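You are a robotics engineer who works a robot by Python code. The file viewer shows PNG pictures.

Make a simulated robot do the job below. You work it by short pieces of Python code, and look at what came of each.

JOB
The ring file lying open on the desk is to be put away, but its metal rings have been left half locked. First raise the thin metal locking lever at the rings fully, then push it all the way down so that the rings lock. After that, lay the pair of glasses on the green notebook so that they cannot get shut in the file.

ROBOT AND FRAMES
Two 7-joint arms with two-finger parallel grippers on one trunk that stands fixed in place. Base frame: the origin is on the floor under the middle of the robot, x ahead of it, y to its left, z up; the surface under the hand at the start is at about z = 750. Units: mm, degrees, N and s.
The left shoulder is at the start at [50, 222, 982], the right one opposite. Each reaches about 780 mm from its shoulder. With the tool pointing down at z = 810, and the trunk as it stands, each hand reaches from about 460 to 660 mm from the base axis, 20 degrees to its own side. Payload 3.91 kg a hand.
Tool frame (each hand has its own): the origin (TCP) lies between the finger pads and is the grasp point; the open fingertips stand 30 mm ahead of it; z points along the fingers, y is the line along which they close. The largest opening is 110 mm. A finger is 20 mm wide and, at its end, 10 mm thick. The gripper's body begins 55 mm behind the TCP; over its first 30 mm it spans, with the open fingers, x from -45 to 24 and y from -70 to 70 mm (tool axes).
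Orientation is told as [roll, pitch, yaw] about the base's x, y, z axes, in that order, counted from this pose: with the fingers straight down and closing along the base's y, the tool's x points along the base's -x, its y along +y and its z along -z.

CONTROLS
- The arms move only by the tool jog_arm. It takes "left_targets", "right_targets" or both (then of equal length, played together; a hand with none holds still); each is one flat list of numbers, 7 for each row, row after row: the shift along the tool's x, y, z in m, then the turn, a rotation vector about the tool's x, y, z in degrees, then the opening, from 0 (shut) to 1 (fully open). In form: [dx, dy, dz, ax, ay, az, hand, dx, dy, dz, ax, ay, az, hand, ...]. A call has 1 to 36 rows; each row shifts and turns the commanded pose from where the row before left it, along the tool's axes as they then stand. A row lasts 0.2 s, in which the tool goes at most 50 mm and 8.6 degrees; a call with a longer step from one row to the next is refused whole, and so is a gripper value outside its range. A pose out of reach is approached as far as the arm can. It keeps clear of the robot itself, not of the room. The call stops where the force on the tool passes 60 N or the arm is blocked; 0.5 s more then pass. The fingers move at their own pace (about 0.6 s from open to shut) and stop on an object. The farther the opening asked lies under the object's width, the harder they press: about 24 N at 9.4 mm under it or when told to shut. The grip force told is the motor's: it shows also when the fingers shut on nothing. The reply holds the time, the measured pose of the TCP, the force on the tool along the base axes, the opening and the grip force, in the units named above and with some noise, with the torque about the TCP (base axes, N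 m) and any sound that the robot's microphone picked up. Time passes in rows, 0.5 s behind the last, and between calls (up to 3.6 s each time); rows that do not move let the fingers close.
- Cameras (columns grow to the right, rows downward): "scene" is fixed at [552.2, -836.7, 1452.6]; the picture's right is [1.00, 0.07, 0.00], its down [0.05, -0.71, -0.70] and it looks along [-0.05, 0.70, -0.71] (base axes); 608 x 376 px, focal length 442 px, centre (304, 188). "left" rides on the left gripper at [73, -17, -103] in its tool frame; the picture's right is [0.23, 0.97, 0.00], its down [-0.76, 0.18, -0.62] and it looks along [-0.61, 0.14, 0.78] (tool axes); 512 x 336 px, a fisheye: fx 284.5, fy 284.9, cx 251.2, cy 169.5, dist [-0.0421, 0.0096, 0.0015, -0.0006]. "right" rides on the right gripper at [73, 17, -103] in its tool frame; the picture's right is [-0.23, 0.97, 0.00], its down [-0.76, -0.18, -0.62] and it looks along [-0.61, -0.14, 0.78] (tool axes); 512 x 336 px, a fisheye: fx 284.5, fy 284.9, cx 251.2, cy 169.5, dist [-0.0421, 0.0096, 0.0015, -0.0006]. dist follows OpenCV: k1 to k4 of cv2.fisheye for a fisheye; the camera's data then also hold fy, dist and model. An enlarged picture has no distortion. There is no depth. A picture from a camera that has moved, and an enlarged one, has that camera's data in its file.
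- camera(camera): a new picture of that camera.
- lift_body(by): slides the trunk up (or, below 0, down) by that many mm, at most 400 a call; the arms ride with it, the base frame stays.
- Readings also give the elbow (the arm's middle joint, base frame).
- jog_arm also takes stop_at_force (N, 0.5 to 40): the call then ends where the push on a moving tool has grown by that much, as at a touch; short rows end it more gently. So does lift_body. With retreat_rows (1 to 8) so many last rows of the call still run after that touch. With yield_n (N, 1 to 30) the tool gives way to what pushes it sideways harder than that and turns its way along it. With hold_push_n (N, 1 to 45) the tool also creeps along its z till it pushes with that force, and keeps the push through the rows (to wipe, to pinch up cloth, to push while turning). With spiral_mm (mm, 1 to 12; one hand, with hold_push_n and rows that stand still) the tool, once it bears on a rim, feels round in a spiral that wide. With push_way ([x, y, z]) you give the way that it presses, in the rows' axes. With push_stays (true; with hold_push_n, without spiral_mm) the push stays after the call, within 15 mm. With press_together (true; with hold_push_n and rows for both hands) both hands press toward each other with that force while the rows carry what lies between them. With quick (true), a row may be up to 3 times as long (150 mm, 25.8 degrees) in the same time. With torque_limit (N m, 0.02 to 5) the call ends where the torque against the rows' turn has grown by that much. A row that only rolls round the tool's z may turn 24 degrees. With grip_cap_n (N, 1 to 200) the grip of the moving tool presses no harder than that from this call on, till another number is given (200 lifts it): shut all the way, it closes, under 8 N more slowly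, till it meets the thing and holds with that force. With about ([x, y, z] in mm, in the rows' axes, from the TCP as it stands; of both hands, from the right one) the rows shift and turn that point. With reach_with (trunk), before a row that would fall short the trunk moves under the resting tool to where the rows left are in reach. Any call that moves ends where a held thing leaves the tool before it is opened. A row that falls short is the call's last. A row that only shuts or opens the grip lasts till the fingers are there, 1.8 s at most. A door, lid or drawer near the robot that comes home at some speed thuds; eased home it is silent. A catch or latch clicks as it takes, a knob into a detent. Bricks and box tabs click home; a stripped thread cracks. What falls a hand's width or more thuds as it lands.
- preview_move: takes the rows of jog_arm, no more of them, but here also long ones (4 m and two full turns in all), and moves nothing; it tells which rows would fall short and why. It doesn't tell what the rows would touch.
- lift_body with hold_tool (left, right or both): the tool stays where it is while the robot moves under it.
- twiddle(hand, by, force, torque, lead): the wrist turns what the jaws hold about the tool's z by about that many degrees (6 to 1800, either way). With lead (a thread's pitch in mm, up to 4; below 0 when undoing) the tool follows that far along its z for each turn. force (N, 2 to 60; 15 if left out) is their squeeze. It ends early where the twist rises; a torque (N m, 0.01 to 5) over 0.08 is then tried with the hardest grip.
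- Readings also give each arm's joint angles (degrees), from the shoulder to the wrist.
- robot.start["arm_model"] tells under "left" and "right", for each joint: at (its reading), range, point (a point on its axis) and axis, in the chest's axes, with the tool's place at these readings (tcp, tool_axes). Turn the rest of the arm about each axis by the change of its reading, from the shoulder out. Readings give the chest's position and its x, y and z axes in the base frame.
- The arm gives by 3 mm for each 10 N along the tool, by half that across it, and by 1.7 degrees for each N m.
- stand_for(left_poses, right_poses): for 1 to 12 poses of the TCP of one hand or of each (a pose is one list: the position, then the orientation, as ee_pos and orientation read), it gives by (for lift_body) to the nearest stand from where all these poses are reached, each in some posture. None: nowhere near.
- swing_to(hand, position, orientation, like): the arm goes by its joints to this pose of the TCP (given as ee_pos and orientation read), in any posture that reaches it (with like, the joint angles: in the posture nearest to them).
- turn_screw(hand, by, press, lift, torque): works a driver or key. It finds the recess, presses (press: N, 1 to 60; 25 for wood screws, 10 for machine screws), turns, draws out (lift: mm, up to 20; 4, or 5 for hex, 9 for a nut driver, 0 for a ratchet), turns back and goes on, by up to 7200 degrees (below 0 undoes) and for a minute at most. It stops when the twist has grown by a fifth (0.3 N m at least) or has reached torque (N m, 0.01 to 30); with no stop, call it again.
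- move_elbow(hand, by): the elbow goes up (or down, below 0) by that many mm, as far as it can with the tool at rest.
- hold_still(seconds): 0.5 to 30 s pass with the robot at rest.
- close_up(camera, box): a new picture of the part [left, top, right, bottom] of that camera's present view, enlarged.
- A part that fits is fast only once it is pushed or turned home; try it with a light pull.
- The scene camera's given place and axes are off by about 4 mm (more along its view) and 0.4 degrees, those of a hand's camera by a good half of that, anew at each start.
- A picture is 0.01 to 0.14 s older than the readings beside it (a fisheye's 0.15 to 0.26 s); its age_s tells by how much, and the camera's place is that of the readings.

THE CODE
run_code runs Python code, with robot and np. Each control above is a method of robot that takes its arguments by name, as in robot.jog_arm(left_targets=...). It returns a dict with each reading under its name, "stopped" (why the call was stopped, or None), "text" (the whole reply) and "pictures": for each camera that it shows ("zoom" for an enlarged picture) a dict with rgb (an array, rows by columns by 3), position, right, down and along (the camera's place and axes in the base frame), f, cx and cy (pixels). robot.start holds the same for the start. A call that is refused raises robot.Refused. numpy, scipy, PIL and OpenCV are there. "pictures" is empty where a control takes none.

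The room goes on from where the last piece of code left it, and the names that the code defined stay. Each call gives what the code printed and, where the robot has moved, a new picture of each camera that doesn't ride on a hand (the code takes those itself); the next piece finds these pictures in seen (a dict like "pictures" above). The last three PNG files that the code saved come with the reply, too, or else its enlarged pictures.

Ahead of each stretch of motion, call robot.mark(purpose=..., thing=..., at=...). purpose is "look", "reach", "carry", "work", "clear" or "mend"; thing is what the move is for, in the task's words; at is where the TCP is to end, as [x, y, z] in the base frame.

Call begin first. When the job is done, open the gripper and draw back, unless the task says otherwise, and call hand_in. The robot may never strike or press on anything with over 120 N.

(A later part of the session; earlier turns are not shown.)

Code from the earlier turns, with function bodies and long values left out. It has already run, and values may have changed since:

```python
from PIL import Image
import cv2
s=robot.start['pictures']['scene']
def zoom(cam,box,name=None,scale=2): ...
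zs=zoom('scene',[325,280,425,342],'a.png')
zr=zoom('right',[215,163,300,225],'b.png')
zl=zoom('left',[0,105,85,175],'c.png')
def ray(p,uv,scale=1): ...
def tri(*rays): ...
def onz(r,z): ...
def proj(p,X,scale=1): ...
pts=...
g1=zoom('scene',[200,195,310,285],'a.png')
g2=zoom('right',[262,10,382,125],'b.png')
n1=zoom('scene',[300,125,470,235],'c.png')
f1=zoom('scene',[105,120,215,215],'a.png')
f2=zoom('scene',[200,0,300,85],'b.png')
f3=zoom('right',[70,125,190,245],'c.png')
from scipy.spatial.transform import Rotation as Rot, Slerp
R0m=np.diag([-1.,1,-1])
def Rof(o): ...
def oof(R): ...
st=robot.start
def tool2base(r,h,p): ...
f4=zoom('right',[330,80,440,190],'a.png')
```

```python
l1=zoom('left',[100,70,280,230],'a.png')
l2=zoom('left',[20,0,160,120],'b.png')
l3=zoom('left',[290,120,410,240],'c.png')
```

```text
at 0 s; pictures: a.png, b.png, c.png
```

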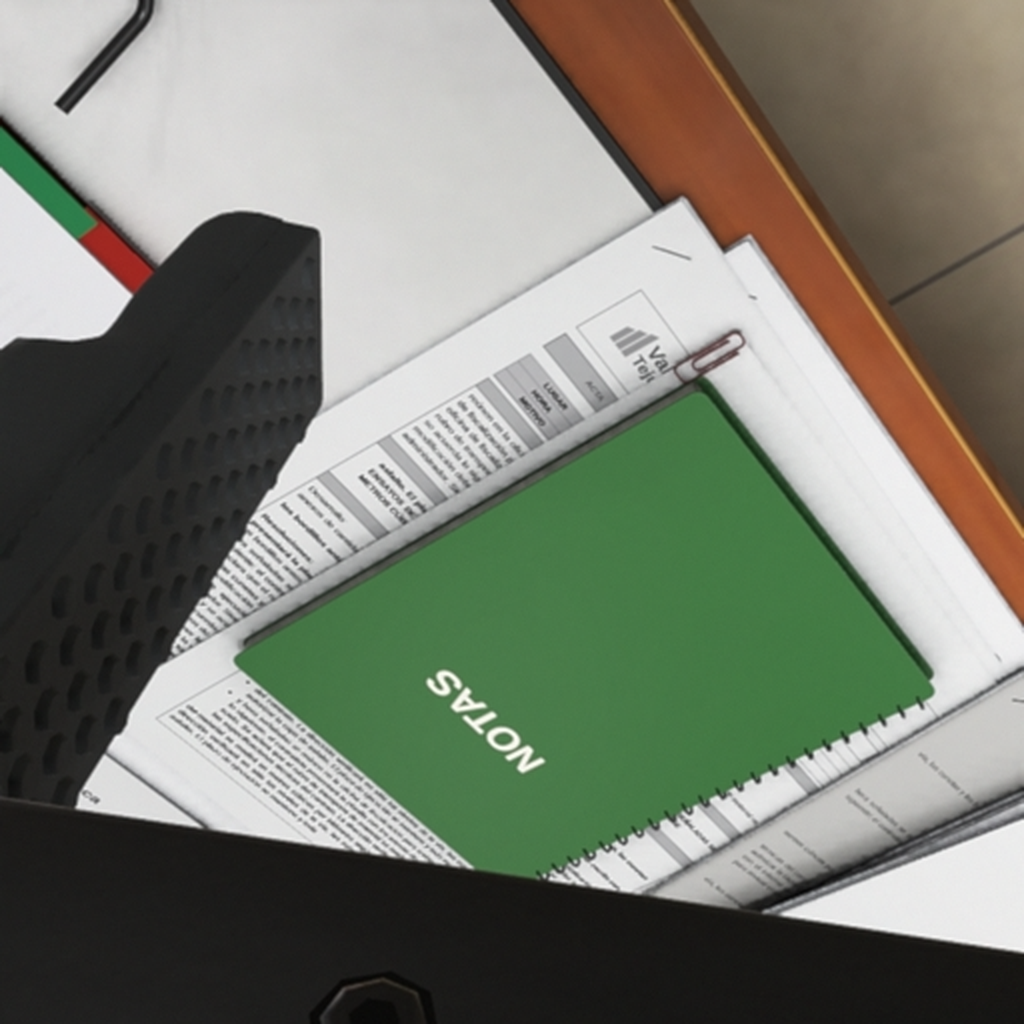

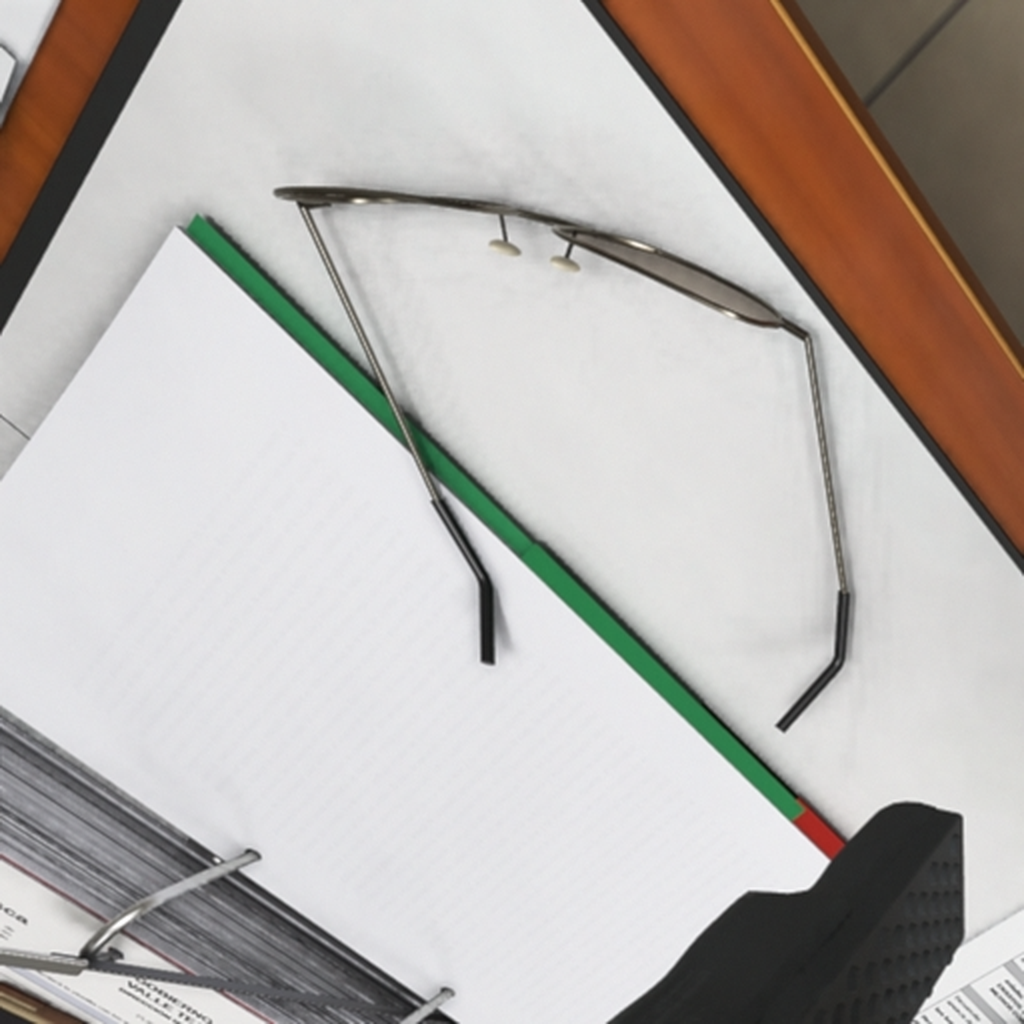

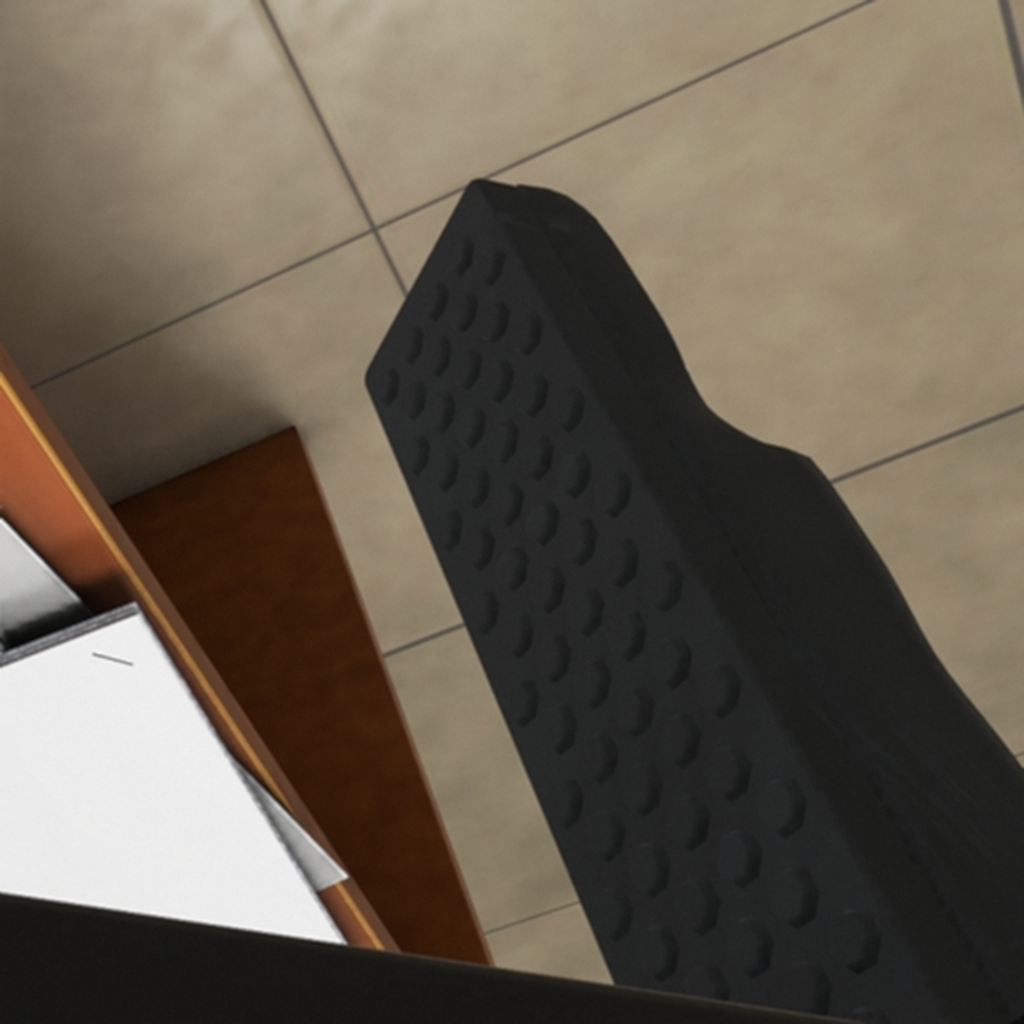

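```python
from scipy.optimize import least_squares
def camR(p): 
    M=np.column_stack([p['right'],p['down'],p['along']]);U,_,Vt=np.linalg.svd(M);return U@Vt
def nrm(p,uv,scale=2):
    o,d=ray(p,uv,scale); return camR(p).T@d
MNT={'right':(np.array([73,17,-103.]),None),'left':(np.array([73,-17,-103.]),None)}
# nominal mount axes: mean of mirrored readings
Mr=Rof(st['right_orientation']).T@camR(zr); Ml=Rof(st['left_orientation']).T@camR(zl)
Sy=np.diag([1,-1,1.]);Sx=np.diag([-1,1,1.])
Mm=(Mr+Sy@Ml@Sx)/2;U,_,Vt=np.linalg.svd(Mm);Mm=U@Vt
MNT={'right':(np.array([73,17,-103.]),Mm),'left':(np.array([73,-17,-103.]),Sy@Mm@Sx)}
stations={'S':('scene',zs),'R0':('right',zr),'L0':('left',zl)}
obs=[] # name, station, dir
def add(name,*a):
    for s_,p,uv in a: obs.append((name,s_,nrm(p,uv)))
for k,v in pts.items():
    if k in('foot','neck'): continue
    add(k,*[(s_,p,uv) for s_,p,uv in zip(('S','R0','L0'),(zs,zr,zl),v) if uv])
add('hingeR',('S',g1,(327,659)),('R0',g2,(89,415)),('L0',l2,(303,207)))
add('hingeL',('S',g1,(436,178)),('R0',g2,(790,227)),('L0',l2,(808,336)))
add('sleeveR',('S',g1,(671,633)),('R0',g2,(200,735)),('L0',l2,(437,502)))
add('sleeveL',('S',g1,(732,182)),('R0',g2,(794,593)),('L0',l2,(844,593)))
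add('endR',('S',g1,(881,549)),('R0',g2,(291,933)),('L0',l2,(488,662)))
add('endL',('S',g1,(924,211)),('L0',l2,(781,728)))
add('bendR',('S',g1,(783,609)),('R0',g2,(247,822)),('L0',l2,(485,583)))
add('bendL',('S',g1,(835,202)),('R0',g2,(772,706)),('L0',l2,(839,664)))
add('padR',('S',g1,(358,401)),('R0',g2,(398,327)),('L0',l2,(505,247)))
add('padL',('S',g1,(370,346)),('R0',g2,(481,306)),('L0',l2,(565,264)))
add('gtab',('S',g1,(721,547)),('R0',g2,(314,735)),('L0',l2,(535,542)))
add('grtab',('S',g1,(1116,308)),('L0',l2,(794,821)))
add('staple',('S',n1,(59,338)),('R0',f4,(907,196)),('L0',l1,(672,253)))
add('boxc',('S',n1,(100,355)),('R0',f4,(860,260)),('L0',l1,(641,290)))
add('nb1',('S',n1,(175,291)),('R0',f4,(968,349)),('L0',l1,(700,389)))
add('nb2',('S',n1,(646,645)),('L0',l1,(232,660)))
add('nb3',('S',n1,(475,104)),('L0',l1,(937,692)))
add('foot',('R0',zr,(728,536)),('L0',zl,(648,634)))
# finger corners: hand, sx, sy, half gap, station(own or S), dir
fobs=[('right',1,-1,'own',nrm(f3,(765,180))),('right',-1,-1,'own',nrm(f3,(859,355))),('right',1,1,'own',nrm(f4,(162,300))),('right',-1,1,'own',nrm(f4,(163,530))),
('left',1,-1,'own',nrm(l1,(320,229))),('left',-1,-1,'own',nrm(l1,(323,405))),('left',1,1,'own',nrm(l3,(474,177))),('left',-1,1,'own',nrm(l3,(363,378))),
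('right',1,1,'R0',nrm(f1,(746,169))),('right',-1,1,'R0',nrm(f1,(855,173))),('left',1,1,'L0',nrm(f2,(609,386))),('left',-1,1,'L0',nrm(f2,(695,389)))]
eeread={'R0':(np.array(st['right_ee_pos']),Rof(st['right_orientation'])),'L0':(np.array(st['left_ee_pos']),Rof(st['left_orientation']))}
def BA(verbose=True):
    names=sorted({o[0] for o in obs}); sts=[s_ for s_ in stations if s_!='S']
    def unpack(x):
        mt={c:x[6*i:6*i+6] for i,c in enumerate(('scene','right','left'))}
        fl,fw=x[18:20]; sp={s_:x[20+6*i:26+6*i] for i,s_ in enumerate(sts)}
        P=dict(zip(names,x[20+6*len(sts):].reshape(-1,3)))
        cams={};tools={}
        for s_,(c,p) in stations.items():
            o=np.array(p['position']);R=camR(p)
            if s_!='S':
                o=o+sp[s_][:3];R=Rot.from_rotvec(np.radians(sp[s_][3:])).as_matrix()@R
                Rt=R@MNT[c][1].T;tools[s_]=(o-Rt@MNT[c][0],Rt)
            cams[s_]=(o+R@mt[c][:3],R@Rot.from_rotvec(np.radians(mt[c][3:])).as_matrix())
        return mt,fl,fw,sp,P,cams,tools
    def res(x):
        mt,fl,fw,sp,P,cams,tools=unpack(x);r=[]
        for n,s_,d in obs:
            o,R=cams[s_];q=R.T@(P[n]-o);r+=list((q-d*np.linalg.norm(q))/0.35)
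        for h,sx,sy,s_,d in fobs:
            t,Rt=tools[h[0].upper()+'0' if s_=='own' else s_];X=t+Rt@np.array([sx*fw,sy*55,fl])
            o,R=cams[h[0].upper()+'0' if s_=='own' else 'S'];q=R.T@(X-o);r+=list((q-d*np.linalg.norm(q))/0.4)
        r+=list(mt['scene']/np.array([4,4,7,.4,.4,.4]))
        for c in('right','left'): r+=list(mt[c]/np.array([2.3,2.3,3.5,.25,.25,.25]))
        for s_ in sts:
            r+=list(sp[s_]/np.array([.8,.8,.8,.1,.1,.1]))
            if s_ in eeread:
                r+=list((tools[s_][0]-eeread[s_][0])/0.8)+list(np.degrees(Rot.from_matrix(tools[s_][1]@eeread[s_][1].T).as_rotvec())/0.1)
        r+=[(fl-30)/4,(fw-10)/1]
        return np.array(r)
    P0=[tri(*[(np.array(stations[s_][1]['position']),camR(stations[s_][1])@d) for n,s_,d in obs if n==k])[0] for k in names]
    x0=np.r_[np.zeros(18),30,10,np.zeros(6*len(sts)),np.ravel(P0)]
    sol=least_squares(res,x0,loss='soft_l1');out=unpack(sol.x)
    rr=sol.fun[:3*len(obs)].reshape(-1,3)*0.35
    if verbose:
        print('cost',sol.cost,'fl,fw',out[1],out[2]);print({k:v.round(2) for k,v in out[0].items()});print({k:v.round(2) for k,v in out[3].items()})
        for k in names: print(k,out[4][k].round(1),[round(float(np.linalg.norm(rr[i])),1) for i,o in enumerate(obs) if o[0]==k])
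        print('finger res',(np.linalg.norm(sol.fun[3*len(obs):3*len(obs)+3*len(fobs)].reshape(-1,3),axis=1)*.4).round(1))
    return out
mt,fl,fw,sp,P,cams,tools=BA()
```

```text
cost 32.51262559338471 fl,fw 26.7514075730281 9.763793493285393
{'scene': array([-1.81, -4.91,  0.26,  0.13,  0.21, -0.1 ]), 'right': array([ 0.18, -1.54, -3.8 ,  0.29, -0.05,  0.04]), 'left': array([ 0.07, -1.6 ,  3.28, -0.02,  0.2 ,  0.03])}
{'R0': array([ 0.42,  2.36,  0.4 ,  0.02,  0.03, -0.06]), 'L0': array([-0.11,  0.07, -0.33,  0.01, -0.02, -0.03])}
bendL [ 468.5 -245.8  766.3] [0.2, 0.4, 0.3]
bendR [ 468.9 -365.6  766.4] [0.2, 0.4, 0.2]
boxc [ 519.4 -109.7  758.4] [0.2, 0.2, 0.1]
endL [ 491.5 -261.8  782.9] [0.4, 0.4]
endR [ 490.6 -360.1  783.4] [0.3, 0.2, 0.2]
foot [ 683.2 -439.3  760.8] [0.3, 0.3]
grtab [ 538.9 -271.3  762.4] [0.2, 0.2]
gtab [ 452.5 -347.4  762.8] [0.3, 0.1, 0.3]
hingeL [ 369.8 -246.4  767.5] [0.1, 0.0, 0.2]
hingeR [ 371.8 -386.2  767.7] [0.9, 0.0, 0.5]
holeA [ 602.9 -489.2  768.9] [0.2, 0.7, 0.3]
holeB [ 658.6 -432.6  769.1] [0.2, 0.8, 0.2]
nb1 [543.1 -86.8 768.7] [0.5, 0.6, 0.2]
nb2 [ 689.5 -233.5  769.1] [0.0, 0.0]
nb3 [646.   16.9 769.8] [0.3, 0.3]
padL [ 367.2 -308.5  779.2] [0.3, 0.2, 0.2]
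padR [ 367.2 -324.4  779. ] [0.2, 0.3, 0.2]
postA [ 634.  -518.   812.4] [0.0, 0.0]
postB [ 689.2 -460.2  811. ] [0.5, 0.5]
rholeB [ 689.2 -461.2  808.6] [0.1, 0.1]
ringendA [ 628.6 -512.8  817.6] [0.4, 0.4]
ringendB [ 683.6 -455.3  818.1] [0.2, 0.2]
sleeveL [ 442.9 -242.   767. ] [0.3, 0.1, 0.2]
sleeveR [ 445.1 -373.6  766.7] [0.1, 0.3, 0.4]
staple [ 505.3 -102.2  758.2] [0.1, 0.2, 0.2]
tabrootL [ 618.2 -498.4  834.7] [0.2, 0.2]
tipL [ 606.3 -510.8  847.6] [0.2, 0.2]
tipR [ 613.1 -517.3  847.9] [0.1, 0.1]
finger res [0.1 0.3 0.3 0.6 0.3 0.3 0.3 0.3 0.2 0.2 0.2 0.2]
at 0 s; pictures: none, as the robot has not moved
```

```python
def fix(p,s_):
    q=dict(p);o,R=cams[s_];q['position']=o;q['right'],q['down'],q['along']=R.T;return q
O=P['holeB'].copy();O[2]=0
U=(P['holeA']-P['holeB'])+(P['postA']-P['postB'])+(P['ringendA']-P['ringendB']);U[2]=0;U/=np.linalg.norm(U)
Z=np.array([0,0,1.]);V=np.cross(Z,U)
print(U,V)
F=np.column_stack([U,V,Z])
def tof(X): return (F.T@(np.array(X)-O)).round(1)
def fromf(q): return O+F@np.array(q,float)
def onplane(r,ax,val):
    o,d=r;n=F[:,ax];return o+d*((val-(o-O)@n)/(d@n))
for k in ('holeA','holeB','postA','postB','rholeB','ringendA','ringendB','tipL','tipR','tabrootL','foot','endR','endL'): print(k,tof(P[k]))
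S_,R_,L_=fix(zs,'S'),fix(zr,'R0'),fix(zl,'L0')
print('lever in R');
for uv in [(721,525),(734,546),(296,631),(296,656),(500,580),(500,604),(157,698),(165,706),(186,658)]: print(uv,tof(onplane(ray(R_,uv,2),1,21.5)))
print('lever in S')
for uv in [(794,391),(740,441),(482,515),(505,537)]: print(uv,tof(onplane(ray(S_,uv,2),1,22.2)))
print('lever in L')
for uv in [(50,535),(50,552),(300,572),(300,589),(640,638)]: print(uv,tof(onplane(ray(L_,uv,2),1,22.2)))
print('ringA S')
for uv in [(286,665),(280,480),(290,452),(320,455),(360,475),(400,505),(480,590),(510,635),(519,675)]: print(uv,tof(onplane(ray(S_,uv,2),0,79.8)))
print('stack edge top S',[tof(onplane(ray(S_,uv,2),2,808.8)) for uv in [(1197,0),(850,333),(740,441)]])
print('stack edge top R',[tof(onplane(ray(R_,uv,2),2,808.8)) for uv in [(0,461),(430,636),(840,807)]])
print('left edge S',[tof(onplane(ray(S_,uv,2),2,769)) for uv in [(1145,0),(660,440),(322,750)]])
print('left edge R',[tof(onplane(ray(R_,uv,2),2,769)) for uv in [(0,183),(500,413),(1020,650)]])
print('plate R',[tof(onplane(ray(R_,uv,2),1,29)) for uv in [(140,297),(757,565),(0,240)]])
```

```text
[-0.69407729 -0.71990049  0.        ] [ 0.71990049 -0.69407729  0.        ]
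holeA [ 79.5  -0.8 768.9]
holeB [  0.    0.  769.1]
postA [ 78.6  41.6 812.4]
postB [ -1.4  41.2 811. ]
rholeB [-6.000e-01  4.190e+01  8.086e+02]
ringendA [ 78.6  34.1 817.6]
ringendB [ -1.   33.7 818.1]
tipL [ 92.7  16.7 847.6]
tipR [ 92.5  26.  847.9]
tabrootL [ 75.4  16.6 834.7]
foot [-12.2  22.4 760.8]
endR [  64.4 -171.2  783.4]
endL [  -6.9 -238.8  782.9]
lever in R
(721, 525) [-10.2  21.5 760.3]
(734, 546) [-12.6  21.5 764.4]
(296, 631) [ 72.8  21.5 828.1]
(296, 656) [ 72.6  21.5 833.3]
(500, 580) [ 35.9  21.5 798. ]
(500, 604) [ 36.   21.5 803.5]
(157, 698) [ 94.8  21.5 852.7]
(165, 706) [ 93.4  21.5 853.6]
(186, 658) [ 90.7  21.5 842.7]
lever in S
(794, 391) [  3.3  22.2 780.8]
(740, 441) [ 14.8  22.2 781.1]
(482, 515) [ 75.8  22.2 837.9]
(505, 537) [ 69.4  22.2 824. ]
lever in L
(50, 535) [ 77.4  22.2 830.3]
(50, 552) [ 74.4  22.2 833.8]
(300, 572) [ 46.   22.2 804.1]
(300, 589) [ 42.8  22.2 808.1]
(640, 638) [-11.5  22.2 763.3]
ringA S
(286, 665) [ 7.980e+01 -5.000e-01  7.692e+02]
(280, 480) [ 79.8  -6.1 812.5]
(290, 452) [ 79.8  -5.2 821.1]
(320, 455) [ 7.980e+01 -5.000e-01  8.268e+02]
(360, 475) [ 79.8   6.  830.7]
(400, 505) [ 79.8  12.7 832.3]
(480, 590) [ 79.8  26.6 830.1]
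(510, 635) [ 79.8  32.2 826.3]
(519, 675) [ 79.8  34.6 819.4]
stack edge top S [array([-70.8,  28.3, 808.8]), array([  6. ,  29.1, 808.8]), array([ 29.1,  29.5, 808.8])]
stack edge top R [array([120.7,  29.9, 808.8]), array([ 44.7,  28.9, 808.8]), array([-35. ,  28.7, 808.8])]
left edge S [array([-91.7,  12.6, 769. ]), array([ 16.7,  11.4, 769. ]), array([ 84.9,  11. , 769. ])]
left edge R [array([134.3,  11.2, 769. ]), array([ 41. ,  12.4, 769. ]), array([-67.8,  13.3, 769. ])]
plate R [array([100.9,  29. , 758.3]), array([-23.2,  29. , 756.9]), array([126.6,  29. , 759.5])]
at 0 s; pictures: none, as the robot has not moved
```

```python
def Rta(t,a):
    t=np.radians(t);x=-U;z=np.sin(t)*V-np.cos(t)*Z
    R=np.column_stack([x,np.cross(z,x),z])
    return Rot.from_rotvec(np.radians(a)*V).as_matrix()@R   # +a: hand leans to +u
print(F.T@Rta(45,15))
def rows_from(cur,poses,grips):
    p,R=cur;out=[]
    if np.isscalar(grips): grips=[grips]*len(poses)
    for (q,Q),g in zip(poses,grips):
        out+=list(R.T@(q-p)/1000)+list(np.degrees(Rot.from_matrix(R.T@Q).as_rotvec()))+[g];p,R=q,Q
    return [float(v) for v in out]
def stats(rows):
    A=np.array(rows).reshape(-1,7);return len(A),(np.linalg.norm(A[:,:3],axis=1).max()*1000).round(1),np.linalg.norm(A[:,3:6],axis=1).max().round(1)
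def ease(n,a=0.25,b=0.25):
    t=(np.arange(n)+.5)/n;w=np.minimum(1,np.minimum(t/a if a else 1,(1-t)/b if b else 1))*np.ones(n);return np.cumsum(w)/w.sum()
def bez(cp,s):
    cp=[np.array(c,float) for c in cp]
    while len(cp)>1: cp=[(1-s)*a+s*b for a,b in zip(cp,cp[1:])]
    return cp[0]
def slerp(A,B,s): return A@Rot.from_rotvec(s*Rot.from_matrix(A.T@B).as_rotvec()).as_matrix()
def pose_of(r,h='right'): return np.array(r[h+'_ee_pos'],float),Rof(r[h+'_orientation'])
PIV=np.array([-11,21.4,762.5]);LL=134.
def lev(th,r=LL,n=0):
    th=np.radians(th);return PIV+np.array([r*np.cos(th)-n*np.sin(th),0,r*np.sin(th)+n*np.cos(th)])
def at(qf,R,pt): return fromf(qf)-R@np.array(pt,float),R
CU=[10,-60,18]
cur=((tools['R0'][0]),Rof([0,0,0]));print(cur[0])
pre=at(lev(39.5)+[16,0,3],Rta(45,15),CU);print(pre[0],oof(pre[1]))
ss=ease(24)
app=[(bez([cur[0],cur[0]+[120,-80,-10],pre[0]+[0,0,90]+25*U-20*V,pre[0]],s),slerp(cur[1],pre[1],s)) for s in ss]
rows=rows_from(cur,app,1.0);print(stats(rows))
print(robot.preview_move(right_targets=rows)['text'])
test=app[3::4]+[at(lev(th),Rta(45,15),CU) for th in (40,50,60,70,80)]+[at(lev(80)+[-35,0,30],Rta(45,15),CU)]+[at(lev(th),Rta(45,a),[0,-63,29]) for th,a in ((60,10),(40,0),(20,0),(0,0))]
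pv=robot.preview_move(right_targets=rows_from(cur,test,1.0));print(pv)
ph=zoom('scene',[380,310,480,376],'a.png')
```

```text
[[-9.65925826e-01  1.83012702e-01 -1.83012702e-01]
 [-2.62205100e-17  7.07106781e-01  7.07106781e-01]
 [ 2.58819045e-01  6.83012702e-01 -6.83012702e-01]]
[ 350.17769548 -414.20835457 1083.0040558 ]
[ 603.552116   -563.29721437  901.42128181] [  45.           15.         -133.95373495]
(24, np.float64(23.1), np.float64(8.0))
every row is in reach
{'stopped': None, 'text': 'every row is in reach', 'every row is in reach': '', 'pictures': {}}
at 0 s; pictures: scene, a.png
```

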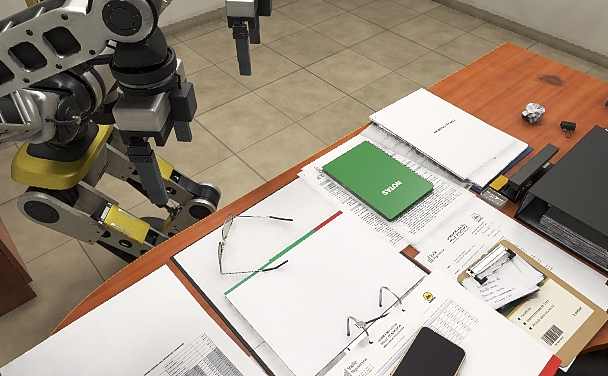

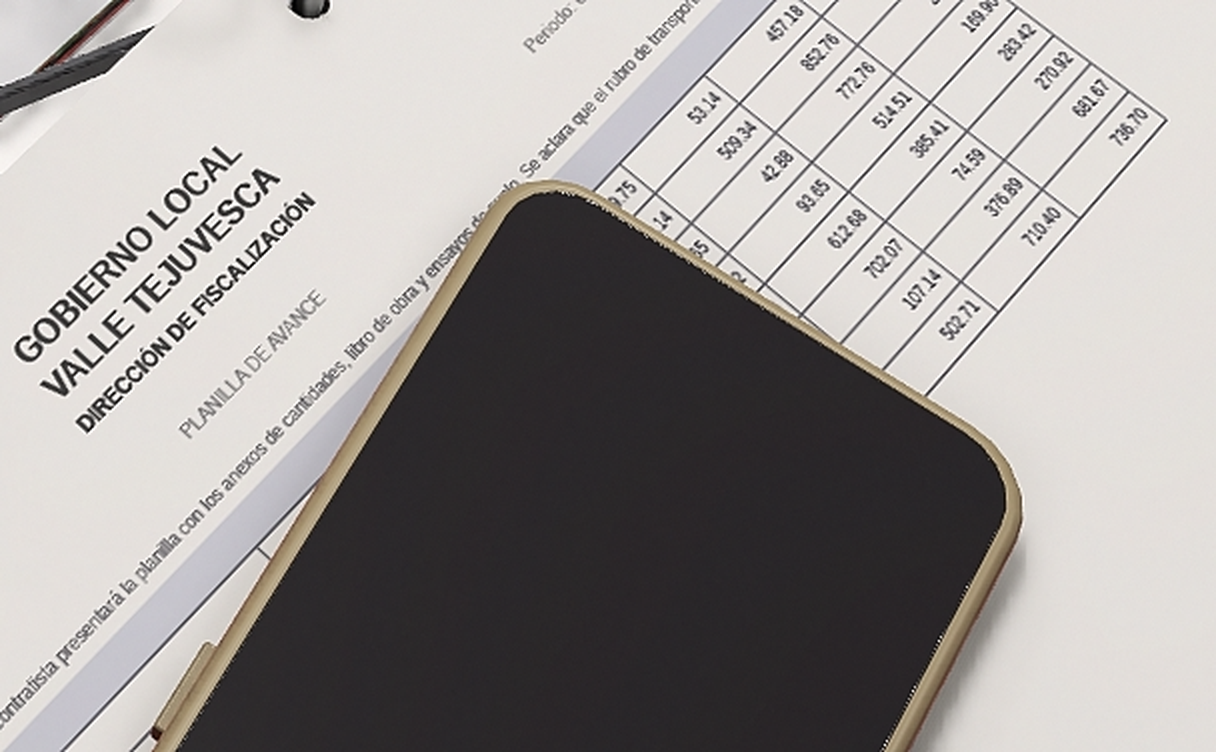

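```python
fpts=np.array([[x,y,z] for x in(-10,10) for y,z in[(-55,30),(-65,28),(-55,0),(-73,0),(-55,-50),(-73,-50),(55,30),(65,28),(55,0),(73,0)]],float)
tab=fromf(lev(39.5))
print([ (round(np.linalg.norm(p+fpts@R.T-tab,axis=1).min()),round((p+fpts@R.T)[:,2].min())) for p,R in app])
def show(r,h='right'):
    print('stopped:',r['stopped']);print('\n'.join(l for l in r['text'].split('\n') if not l.startswith('left' if h=='right' else 'right') and 'chest axes' not in l))
robot.mark(purpose='reach',thing='locking lever',at=[float(v) for v in pre[0]])
r=robot.jog_arm(right_targets=rows);cur=pre;show(r);r1=r
R1=robot.camera(camera='right')['pictures']['right']
Image.fromarray(R1['rgb']).resize((1024,672),Image.LANCZOS).save('a.png')
def zoom_at(cam,pic,X,half,name):
    u,v=proj(pic,X);H,W=pic['rgb'].shape[:2]
    hx,hy=(half*1.6,half) if cam=='scene' else (half,half)
    u=np.clip(u,hx,W-hx);v=np.clip(v,hy,H-hy)
    return zoom(cam,[int(u-hx),int(v-hy),int(u+hx),int(v+hy)],name)
z1r=zoom_at('right',R1,tab,60,'b.png')
z1s=zoom_at('scene',s,tab,40,'c.png')
```

```text
[(325, 1053), (321, 1052), (315, 1049), (306, 1046), (295, 1041), (281, 1034), (264, 1026), (243, 1015), (224, 1004), (207, 992), (192, 980), (179, 967), (161, 953), (141, 939), (121, 925), (100, 911), (81, 896), (61, 880), (45, 866), (31, 855), (22, 846), (17, 840), (16, 837), (16, 835)]
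stopped: None
time: 5.1
right_ee_pos: [604.5, -563.1, 900.5]
right_orientation: [45.0, 15.2, -133.8]
right_force: [-0.6, -0.4, 0.9]
right_ft_torque: [-0.04, -0.02, -0.01]
right_finger_gap: 109.9
right_grip_force: 0.1
right_joint angles: [-44.6, 140.8, 0.4, 65.3, -55.5, 21.8, -36.0]
right_elbow: [228.8, -408.5, 1131.5]
right joints allow a turn about the tool's z of: [220.0, -140.0]
trunk travel left (down, up): [-224.0, 259.0]
chest position: [1.1, 0.6, 981.2]
at 5 s; pictures: scene, a.png, b.png, c.png
```

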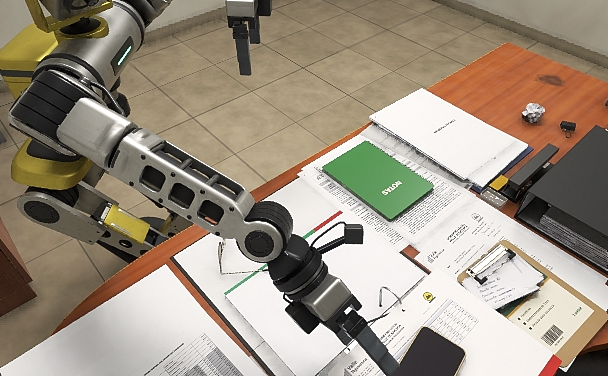

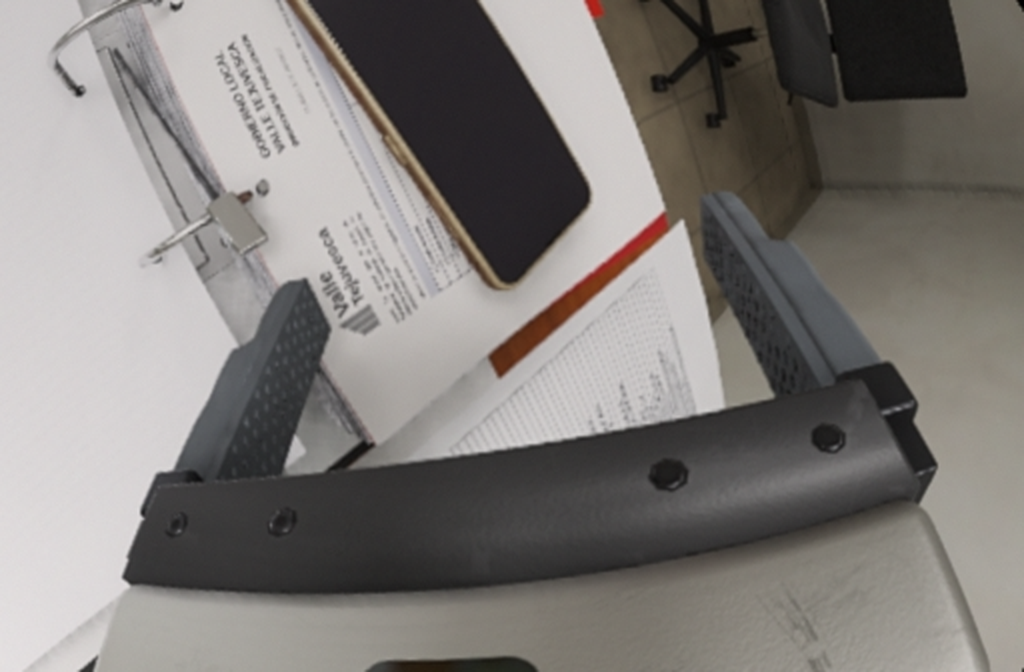

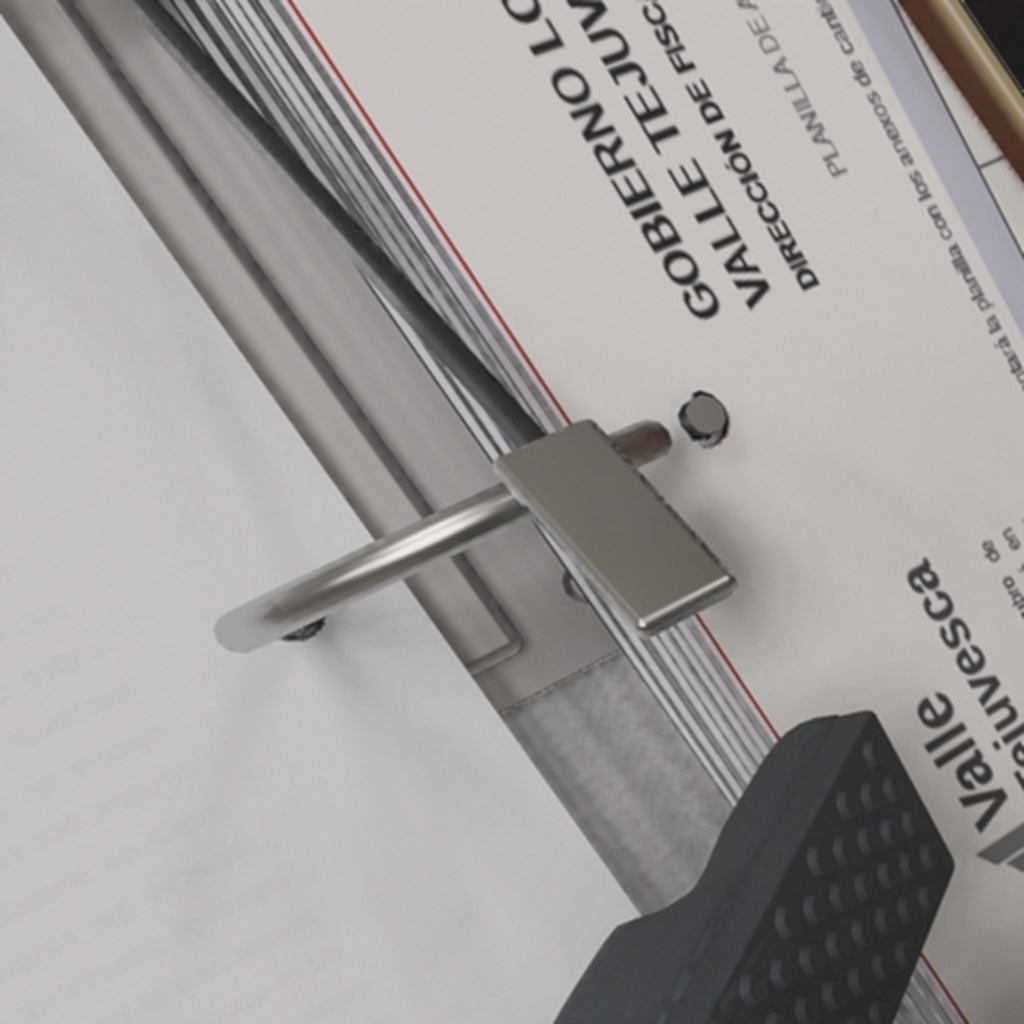

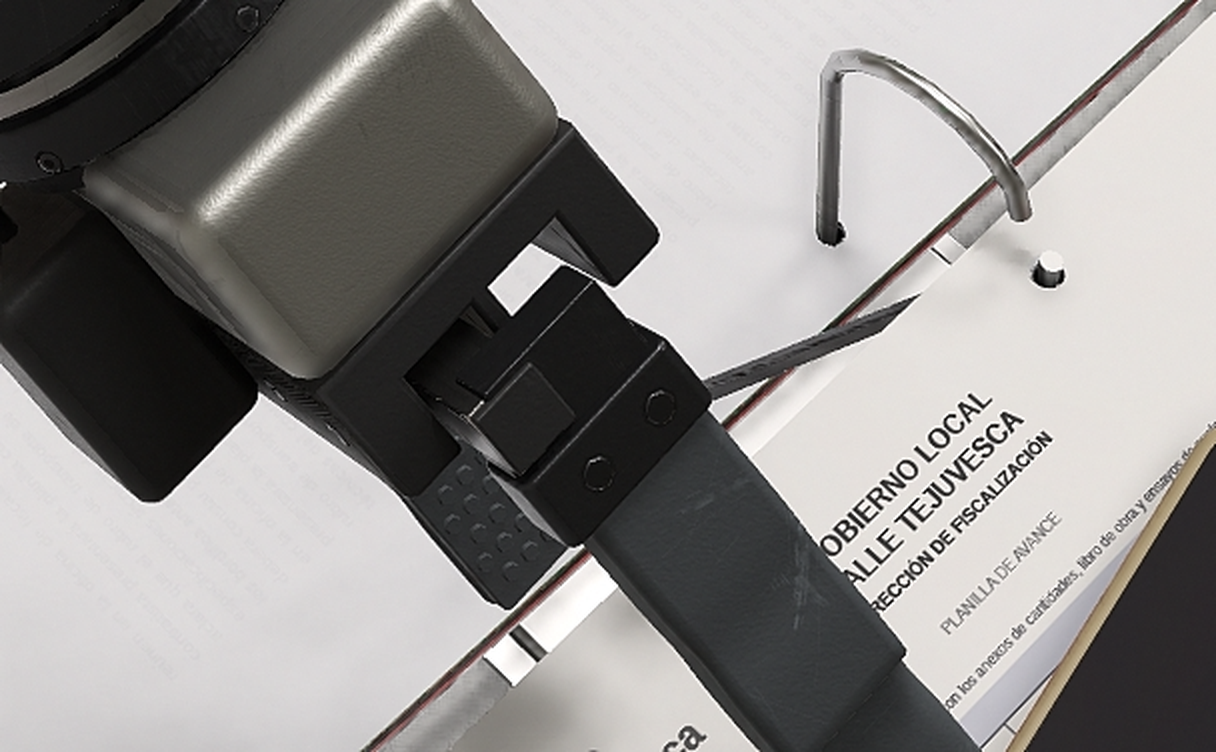

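```python
z1b=zoom('right',[15,0,115,100],'a.png')
stations['R1']=('right',z1r);eeread['R1']=pose_of(r1)
add('tipL',('R1',z1r,(641,628)));add('tipR',('R1',z1r,(733,581)));add('tabrootL',('R1',z1r,(494,460)));add('postA',('R1',z1r,(704,413)));add('holeA',('R1',z1r,(301,624)))
fobs.append(('right',-1,-1,'R1',nrm(z1s,(503,606))))
mt,fl,fw,sp,P,cams,tools=BA()
for k in ('holeA','holeB','postA','postB','tipL','tipR','tabrootL','foot'): print(k,tof(P[k]))
print(tools['R1'][0],oof(tools['R1'][1]))
q=fix(z1r,'R1')
print('wall',[tof(onplane(ray(q,uv,2),2,808.8)) for uv in [(293,2),(565,420),(777,738),(965,1020)]])
print('left',[tof(onplane(ray(q,uv,2),2,769)) for uv in [(0,18),(370,535),(640,915)]])
t_,Rt=tools['R1']
for uv in [(872,711),(838,715),(805,722),(782,738),(735,805),(700,885),(620,925)]:
    o,d=ray(q,uv,2);o=Rt.T@(o-t_);d=Rt.T@d;print((o+d*(9.5-o[0])/d[0]).round(1))
```

```text
cost 41.766907239870406 fl,fw 26.50488823927754 9.72590431374136
{'scene': array([-0.43, -3.87, -3.9 ,  0.14,  0.17, -0.14]), 'right': array([-0.07, -1.08, -3.82,  0.35,  0.03, -0.01]), 'left': array([-0.28, -1.34,  2.78,  0.01,  0.36,  0.03])}
{'R0': array([ 0.45,  1.47,  0.11,  0.03,  0.03, -0.07]), 'L0': array([-0.03,  0.43, -0.38,  0.02, -0.02, -0.03]), 'R1': array([-0.18,  2.51, -0.01, -0.  ,  0.08,  0.09])}
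bendL [ 469.1 -245.7  764.2] [0.2, 0.4, 0.4]
bendR [ 469.7 -366.1  764.1] [0.1, 0.4, 0.2]
boxc [ 520.2 -108.7  756.2] [0.2, 0.2, 0.1]
endL [ 492.3 -261.7  780.9] [0.4, 0.4]
endR [ 491.6 -360.5  781.2] [0.2, 0.2, 0.2]
foot [ 685.3 -439.8  758.1] [0.3, 0.3]
grtab [ 540.  -271.1  760.1] [0.2, 0.2]
gtab [ 453.2 -347.8  760.5] [0.2, 0.1, 0.2]
hingeL [ 369.9 -246.4  765.5] [0.1, 0.1, 0.2]
hingeR [ 372.2 -386.9  765.5] [1.2, 0.0, 0.5]
holeA [ 604.7 -490.2  766.2] [0.3, 0.7, 0.3, 0.0]
holeB [ 660.7 -433.1  766.4] [0.2, 0.9, 0.3]
nb1 [544.1 -85.6 766.5] [0.4, 0.5, 0.2]
nb2 [ 691.5 -232.9  766.8] [0.1, 0.1]
nb3 [647.5  18.9 767.7] [0.3, 0.3]
padL [ 367.4 -308.8  777.2] [0.4, 0.3, 0.2]
padR [ 367.4 -324.8  777. ] [0.2, 0.3, 0.2]
postA [ 636.1 -519.   809.9] [0.0, 0.1, 0.1]
postB [ 691.6 -460.8  808.4] [0.5, 0.5]
rholeB [ 691.5 -461.8  806. ] [0.1, 0.1]
ringendA [ 630.6 -513.9  815.1] [0.4, 0.4]
ringendB [ 685.9 -455.9  815.7] [0.1, 0.1]
sleeveL [ 443.4 -241.9  764.9] [0.3, 0.1, 0.2]
sleeveR [ 445.8 -374.1  764.4] [0.2, 0.2, 0.4]
staple [ 506.  -101.2  756.1] [0.2, 0.3, 0.2]
tabrootL [ 620.3 -499.3  832.2] [0.2, 0.3, 0.4]
tipL [ 608.3 -511.9  845.4] [0.2, 0.2, 0.2]
tipR [ 614.9 -518.3  845.7] [0.1, 0.1, 0.1]
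finger res [0.3 0.1 0.2 0.7 0.4 0.3 0.5 0.5 0.3 0.3 0.2 0.3 1. ]
holeA [ 78.9   1.2 766.2]
holeB [ -1.    1.9 766.4]
postA [ 77.9  43.8 809.9]
postB [ -2.6  43.3 808.4]
tipL [ 92.1  18.8 845.4]
tipR [ 92.   28.1 845.7]
tabrootL [ 74.6  18.8 832.2]
foot [-13.3  24.2 758.1]
[ 604.45037141 -563.93741457  901.03952091] [  45.01942847   15.2550809  -133.8616156 ]
wall [array([ 30.7,  31.6, 808.8]), array([ 72.7,  31.1, 808.8]), array([111.7,  31.2, 808.8]), array([152.9,  31.2, 808.8])]
left [array([ 14.3,  13.9, 769. ]), array([ 73.4,  12.9, 769. ]), array([128.5,  11.8, 769. ])]
[  9.5 -55.   26. ]
[  9.5 -58.7  26.7]
[  9.5 -62.2  26.7]
[  9.5 -63.8  24.4]
[  9.5 -64.5  13.6]
[  9.5 -63.1   1.5]
[  9.5 -68.9  -2.2]
at 5 s; pictures: a.png
```

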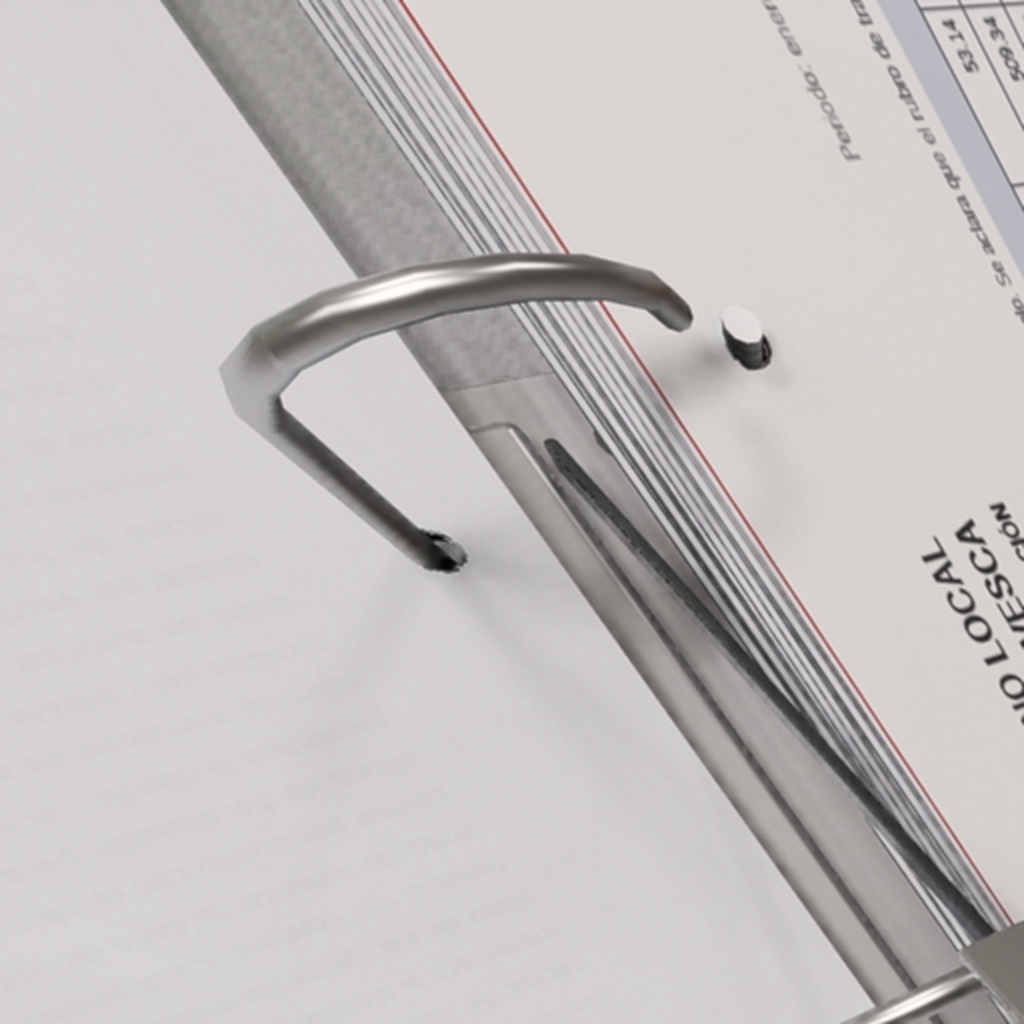

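```python
PIV=np.array([-11.5,23.0,760.5]);LL=134.
CU=[10,-60,16];Ru=Rta(45,15)
c0=at(lev(39.5),Ru,CU)
path=[(cur[0]+(c0[0]-cur[0])*k/4,Ru) for k in range(1,5)]+[at(lev(39.5+k),Ru,CU) for k in range(1,33)]
rows=rows_from(cur,path,1.0);print(stats(rows))
robot.mark(purpose='work',thing='locking lever',at=[float(v) for v in path[-1][0]])
r=robot.jog_arm(right_targets=rows,stop_at_force=5);show(r);r2=r
def ang(r,pt):
    q=tof(tool2base(r,'right',pt));d=q-PIV;return q,np.degrees(np.arctan2(d[2],d[0])).round(1),np.hypot(d[0],d[2]).round(1)
print(ang(r,CU))
R2=robot.camera(camera='right')['pictures']['right']
X=tool2base(r,'right',CU)
z2r=zoom_at('right',R2,X,70,'a.png')
z2l=zoom('left',[0,105,85,175],'b.png')
z2s=zoom('scene',[325,270,425,342],'c.png')
```

```text
(36, np.float64(4.6), np.float64(0.0))
stopped: stopped in row 27 (right hand): the force on the tool changed by as much as was asked; the commanded pose now lies on the row's line, as far along as the tool got
time: 11.0
right_ee_pos: [643.4, -527.6, 925.1]
right_orientation: [45.0, 14.5, -133.8]
right_force: [-1.3, -1.0, 0.3]
right_ft_torque: [-0.04, 0.05, 0.03]
right_finger_gap: 109.9
right_grip_force: 0.0
right_joint angles: [-51.5, 140.5, 19.0, 56.9, -69.0, 34.2, -30.6]
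right_elbow: [243.0, -405.8, 1110.7]
right joints allow a turn about the tool's z of: [210.0, -140.0]
trunk travel left (down, up): [-224.0, 259.0]
chest position: [1.1, 0.6, 981.7]
stopped in row 27 (right hand): the force on the tool changed by as much as was asked; the commanded pose now lies on the row's line, as far along as the tool got
(array([ 55.9,  23.8, 875.6]), np.float64(59.6), np.float64(133.4))
at 11 s; pictures: scene, a.png, b.png, c.png
```

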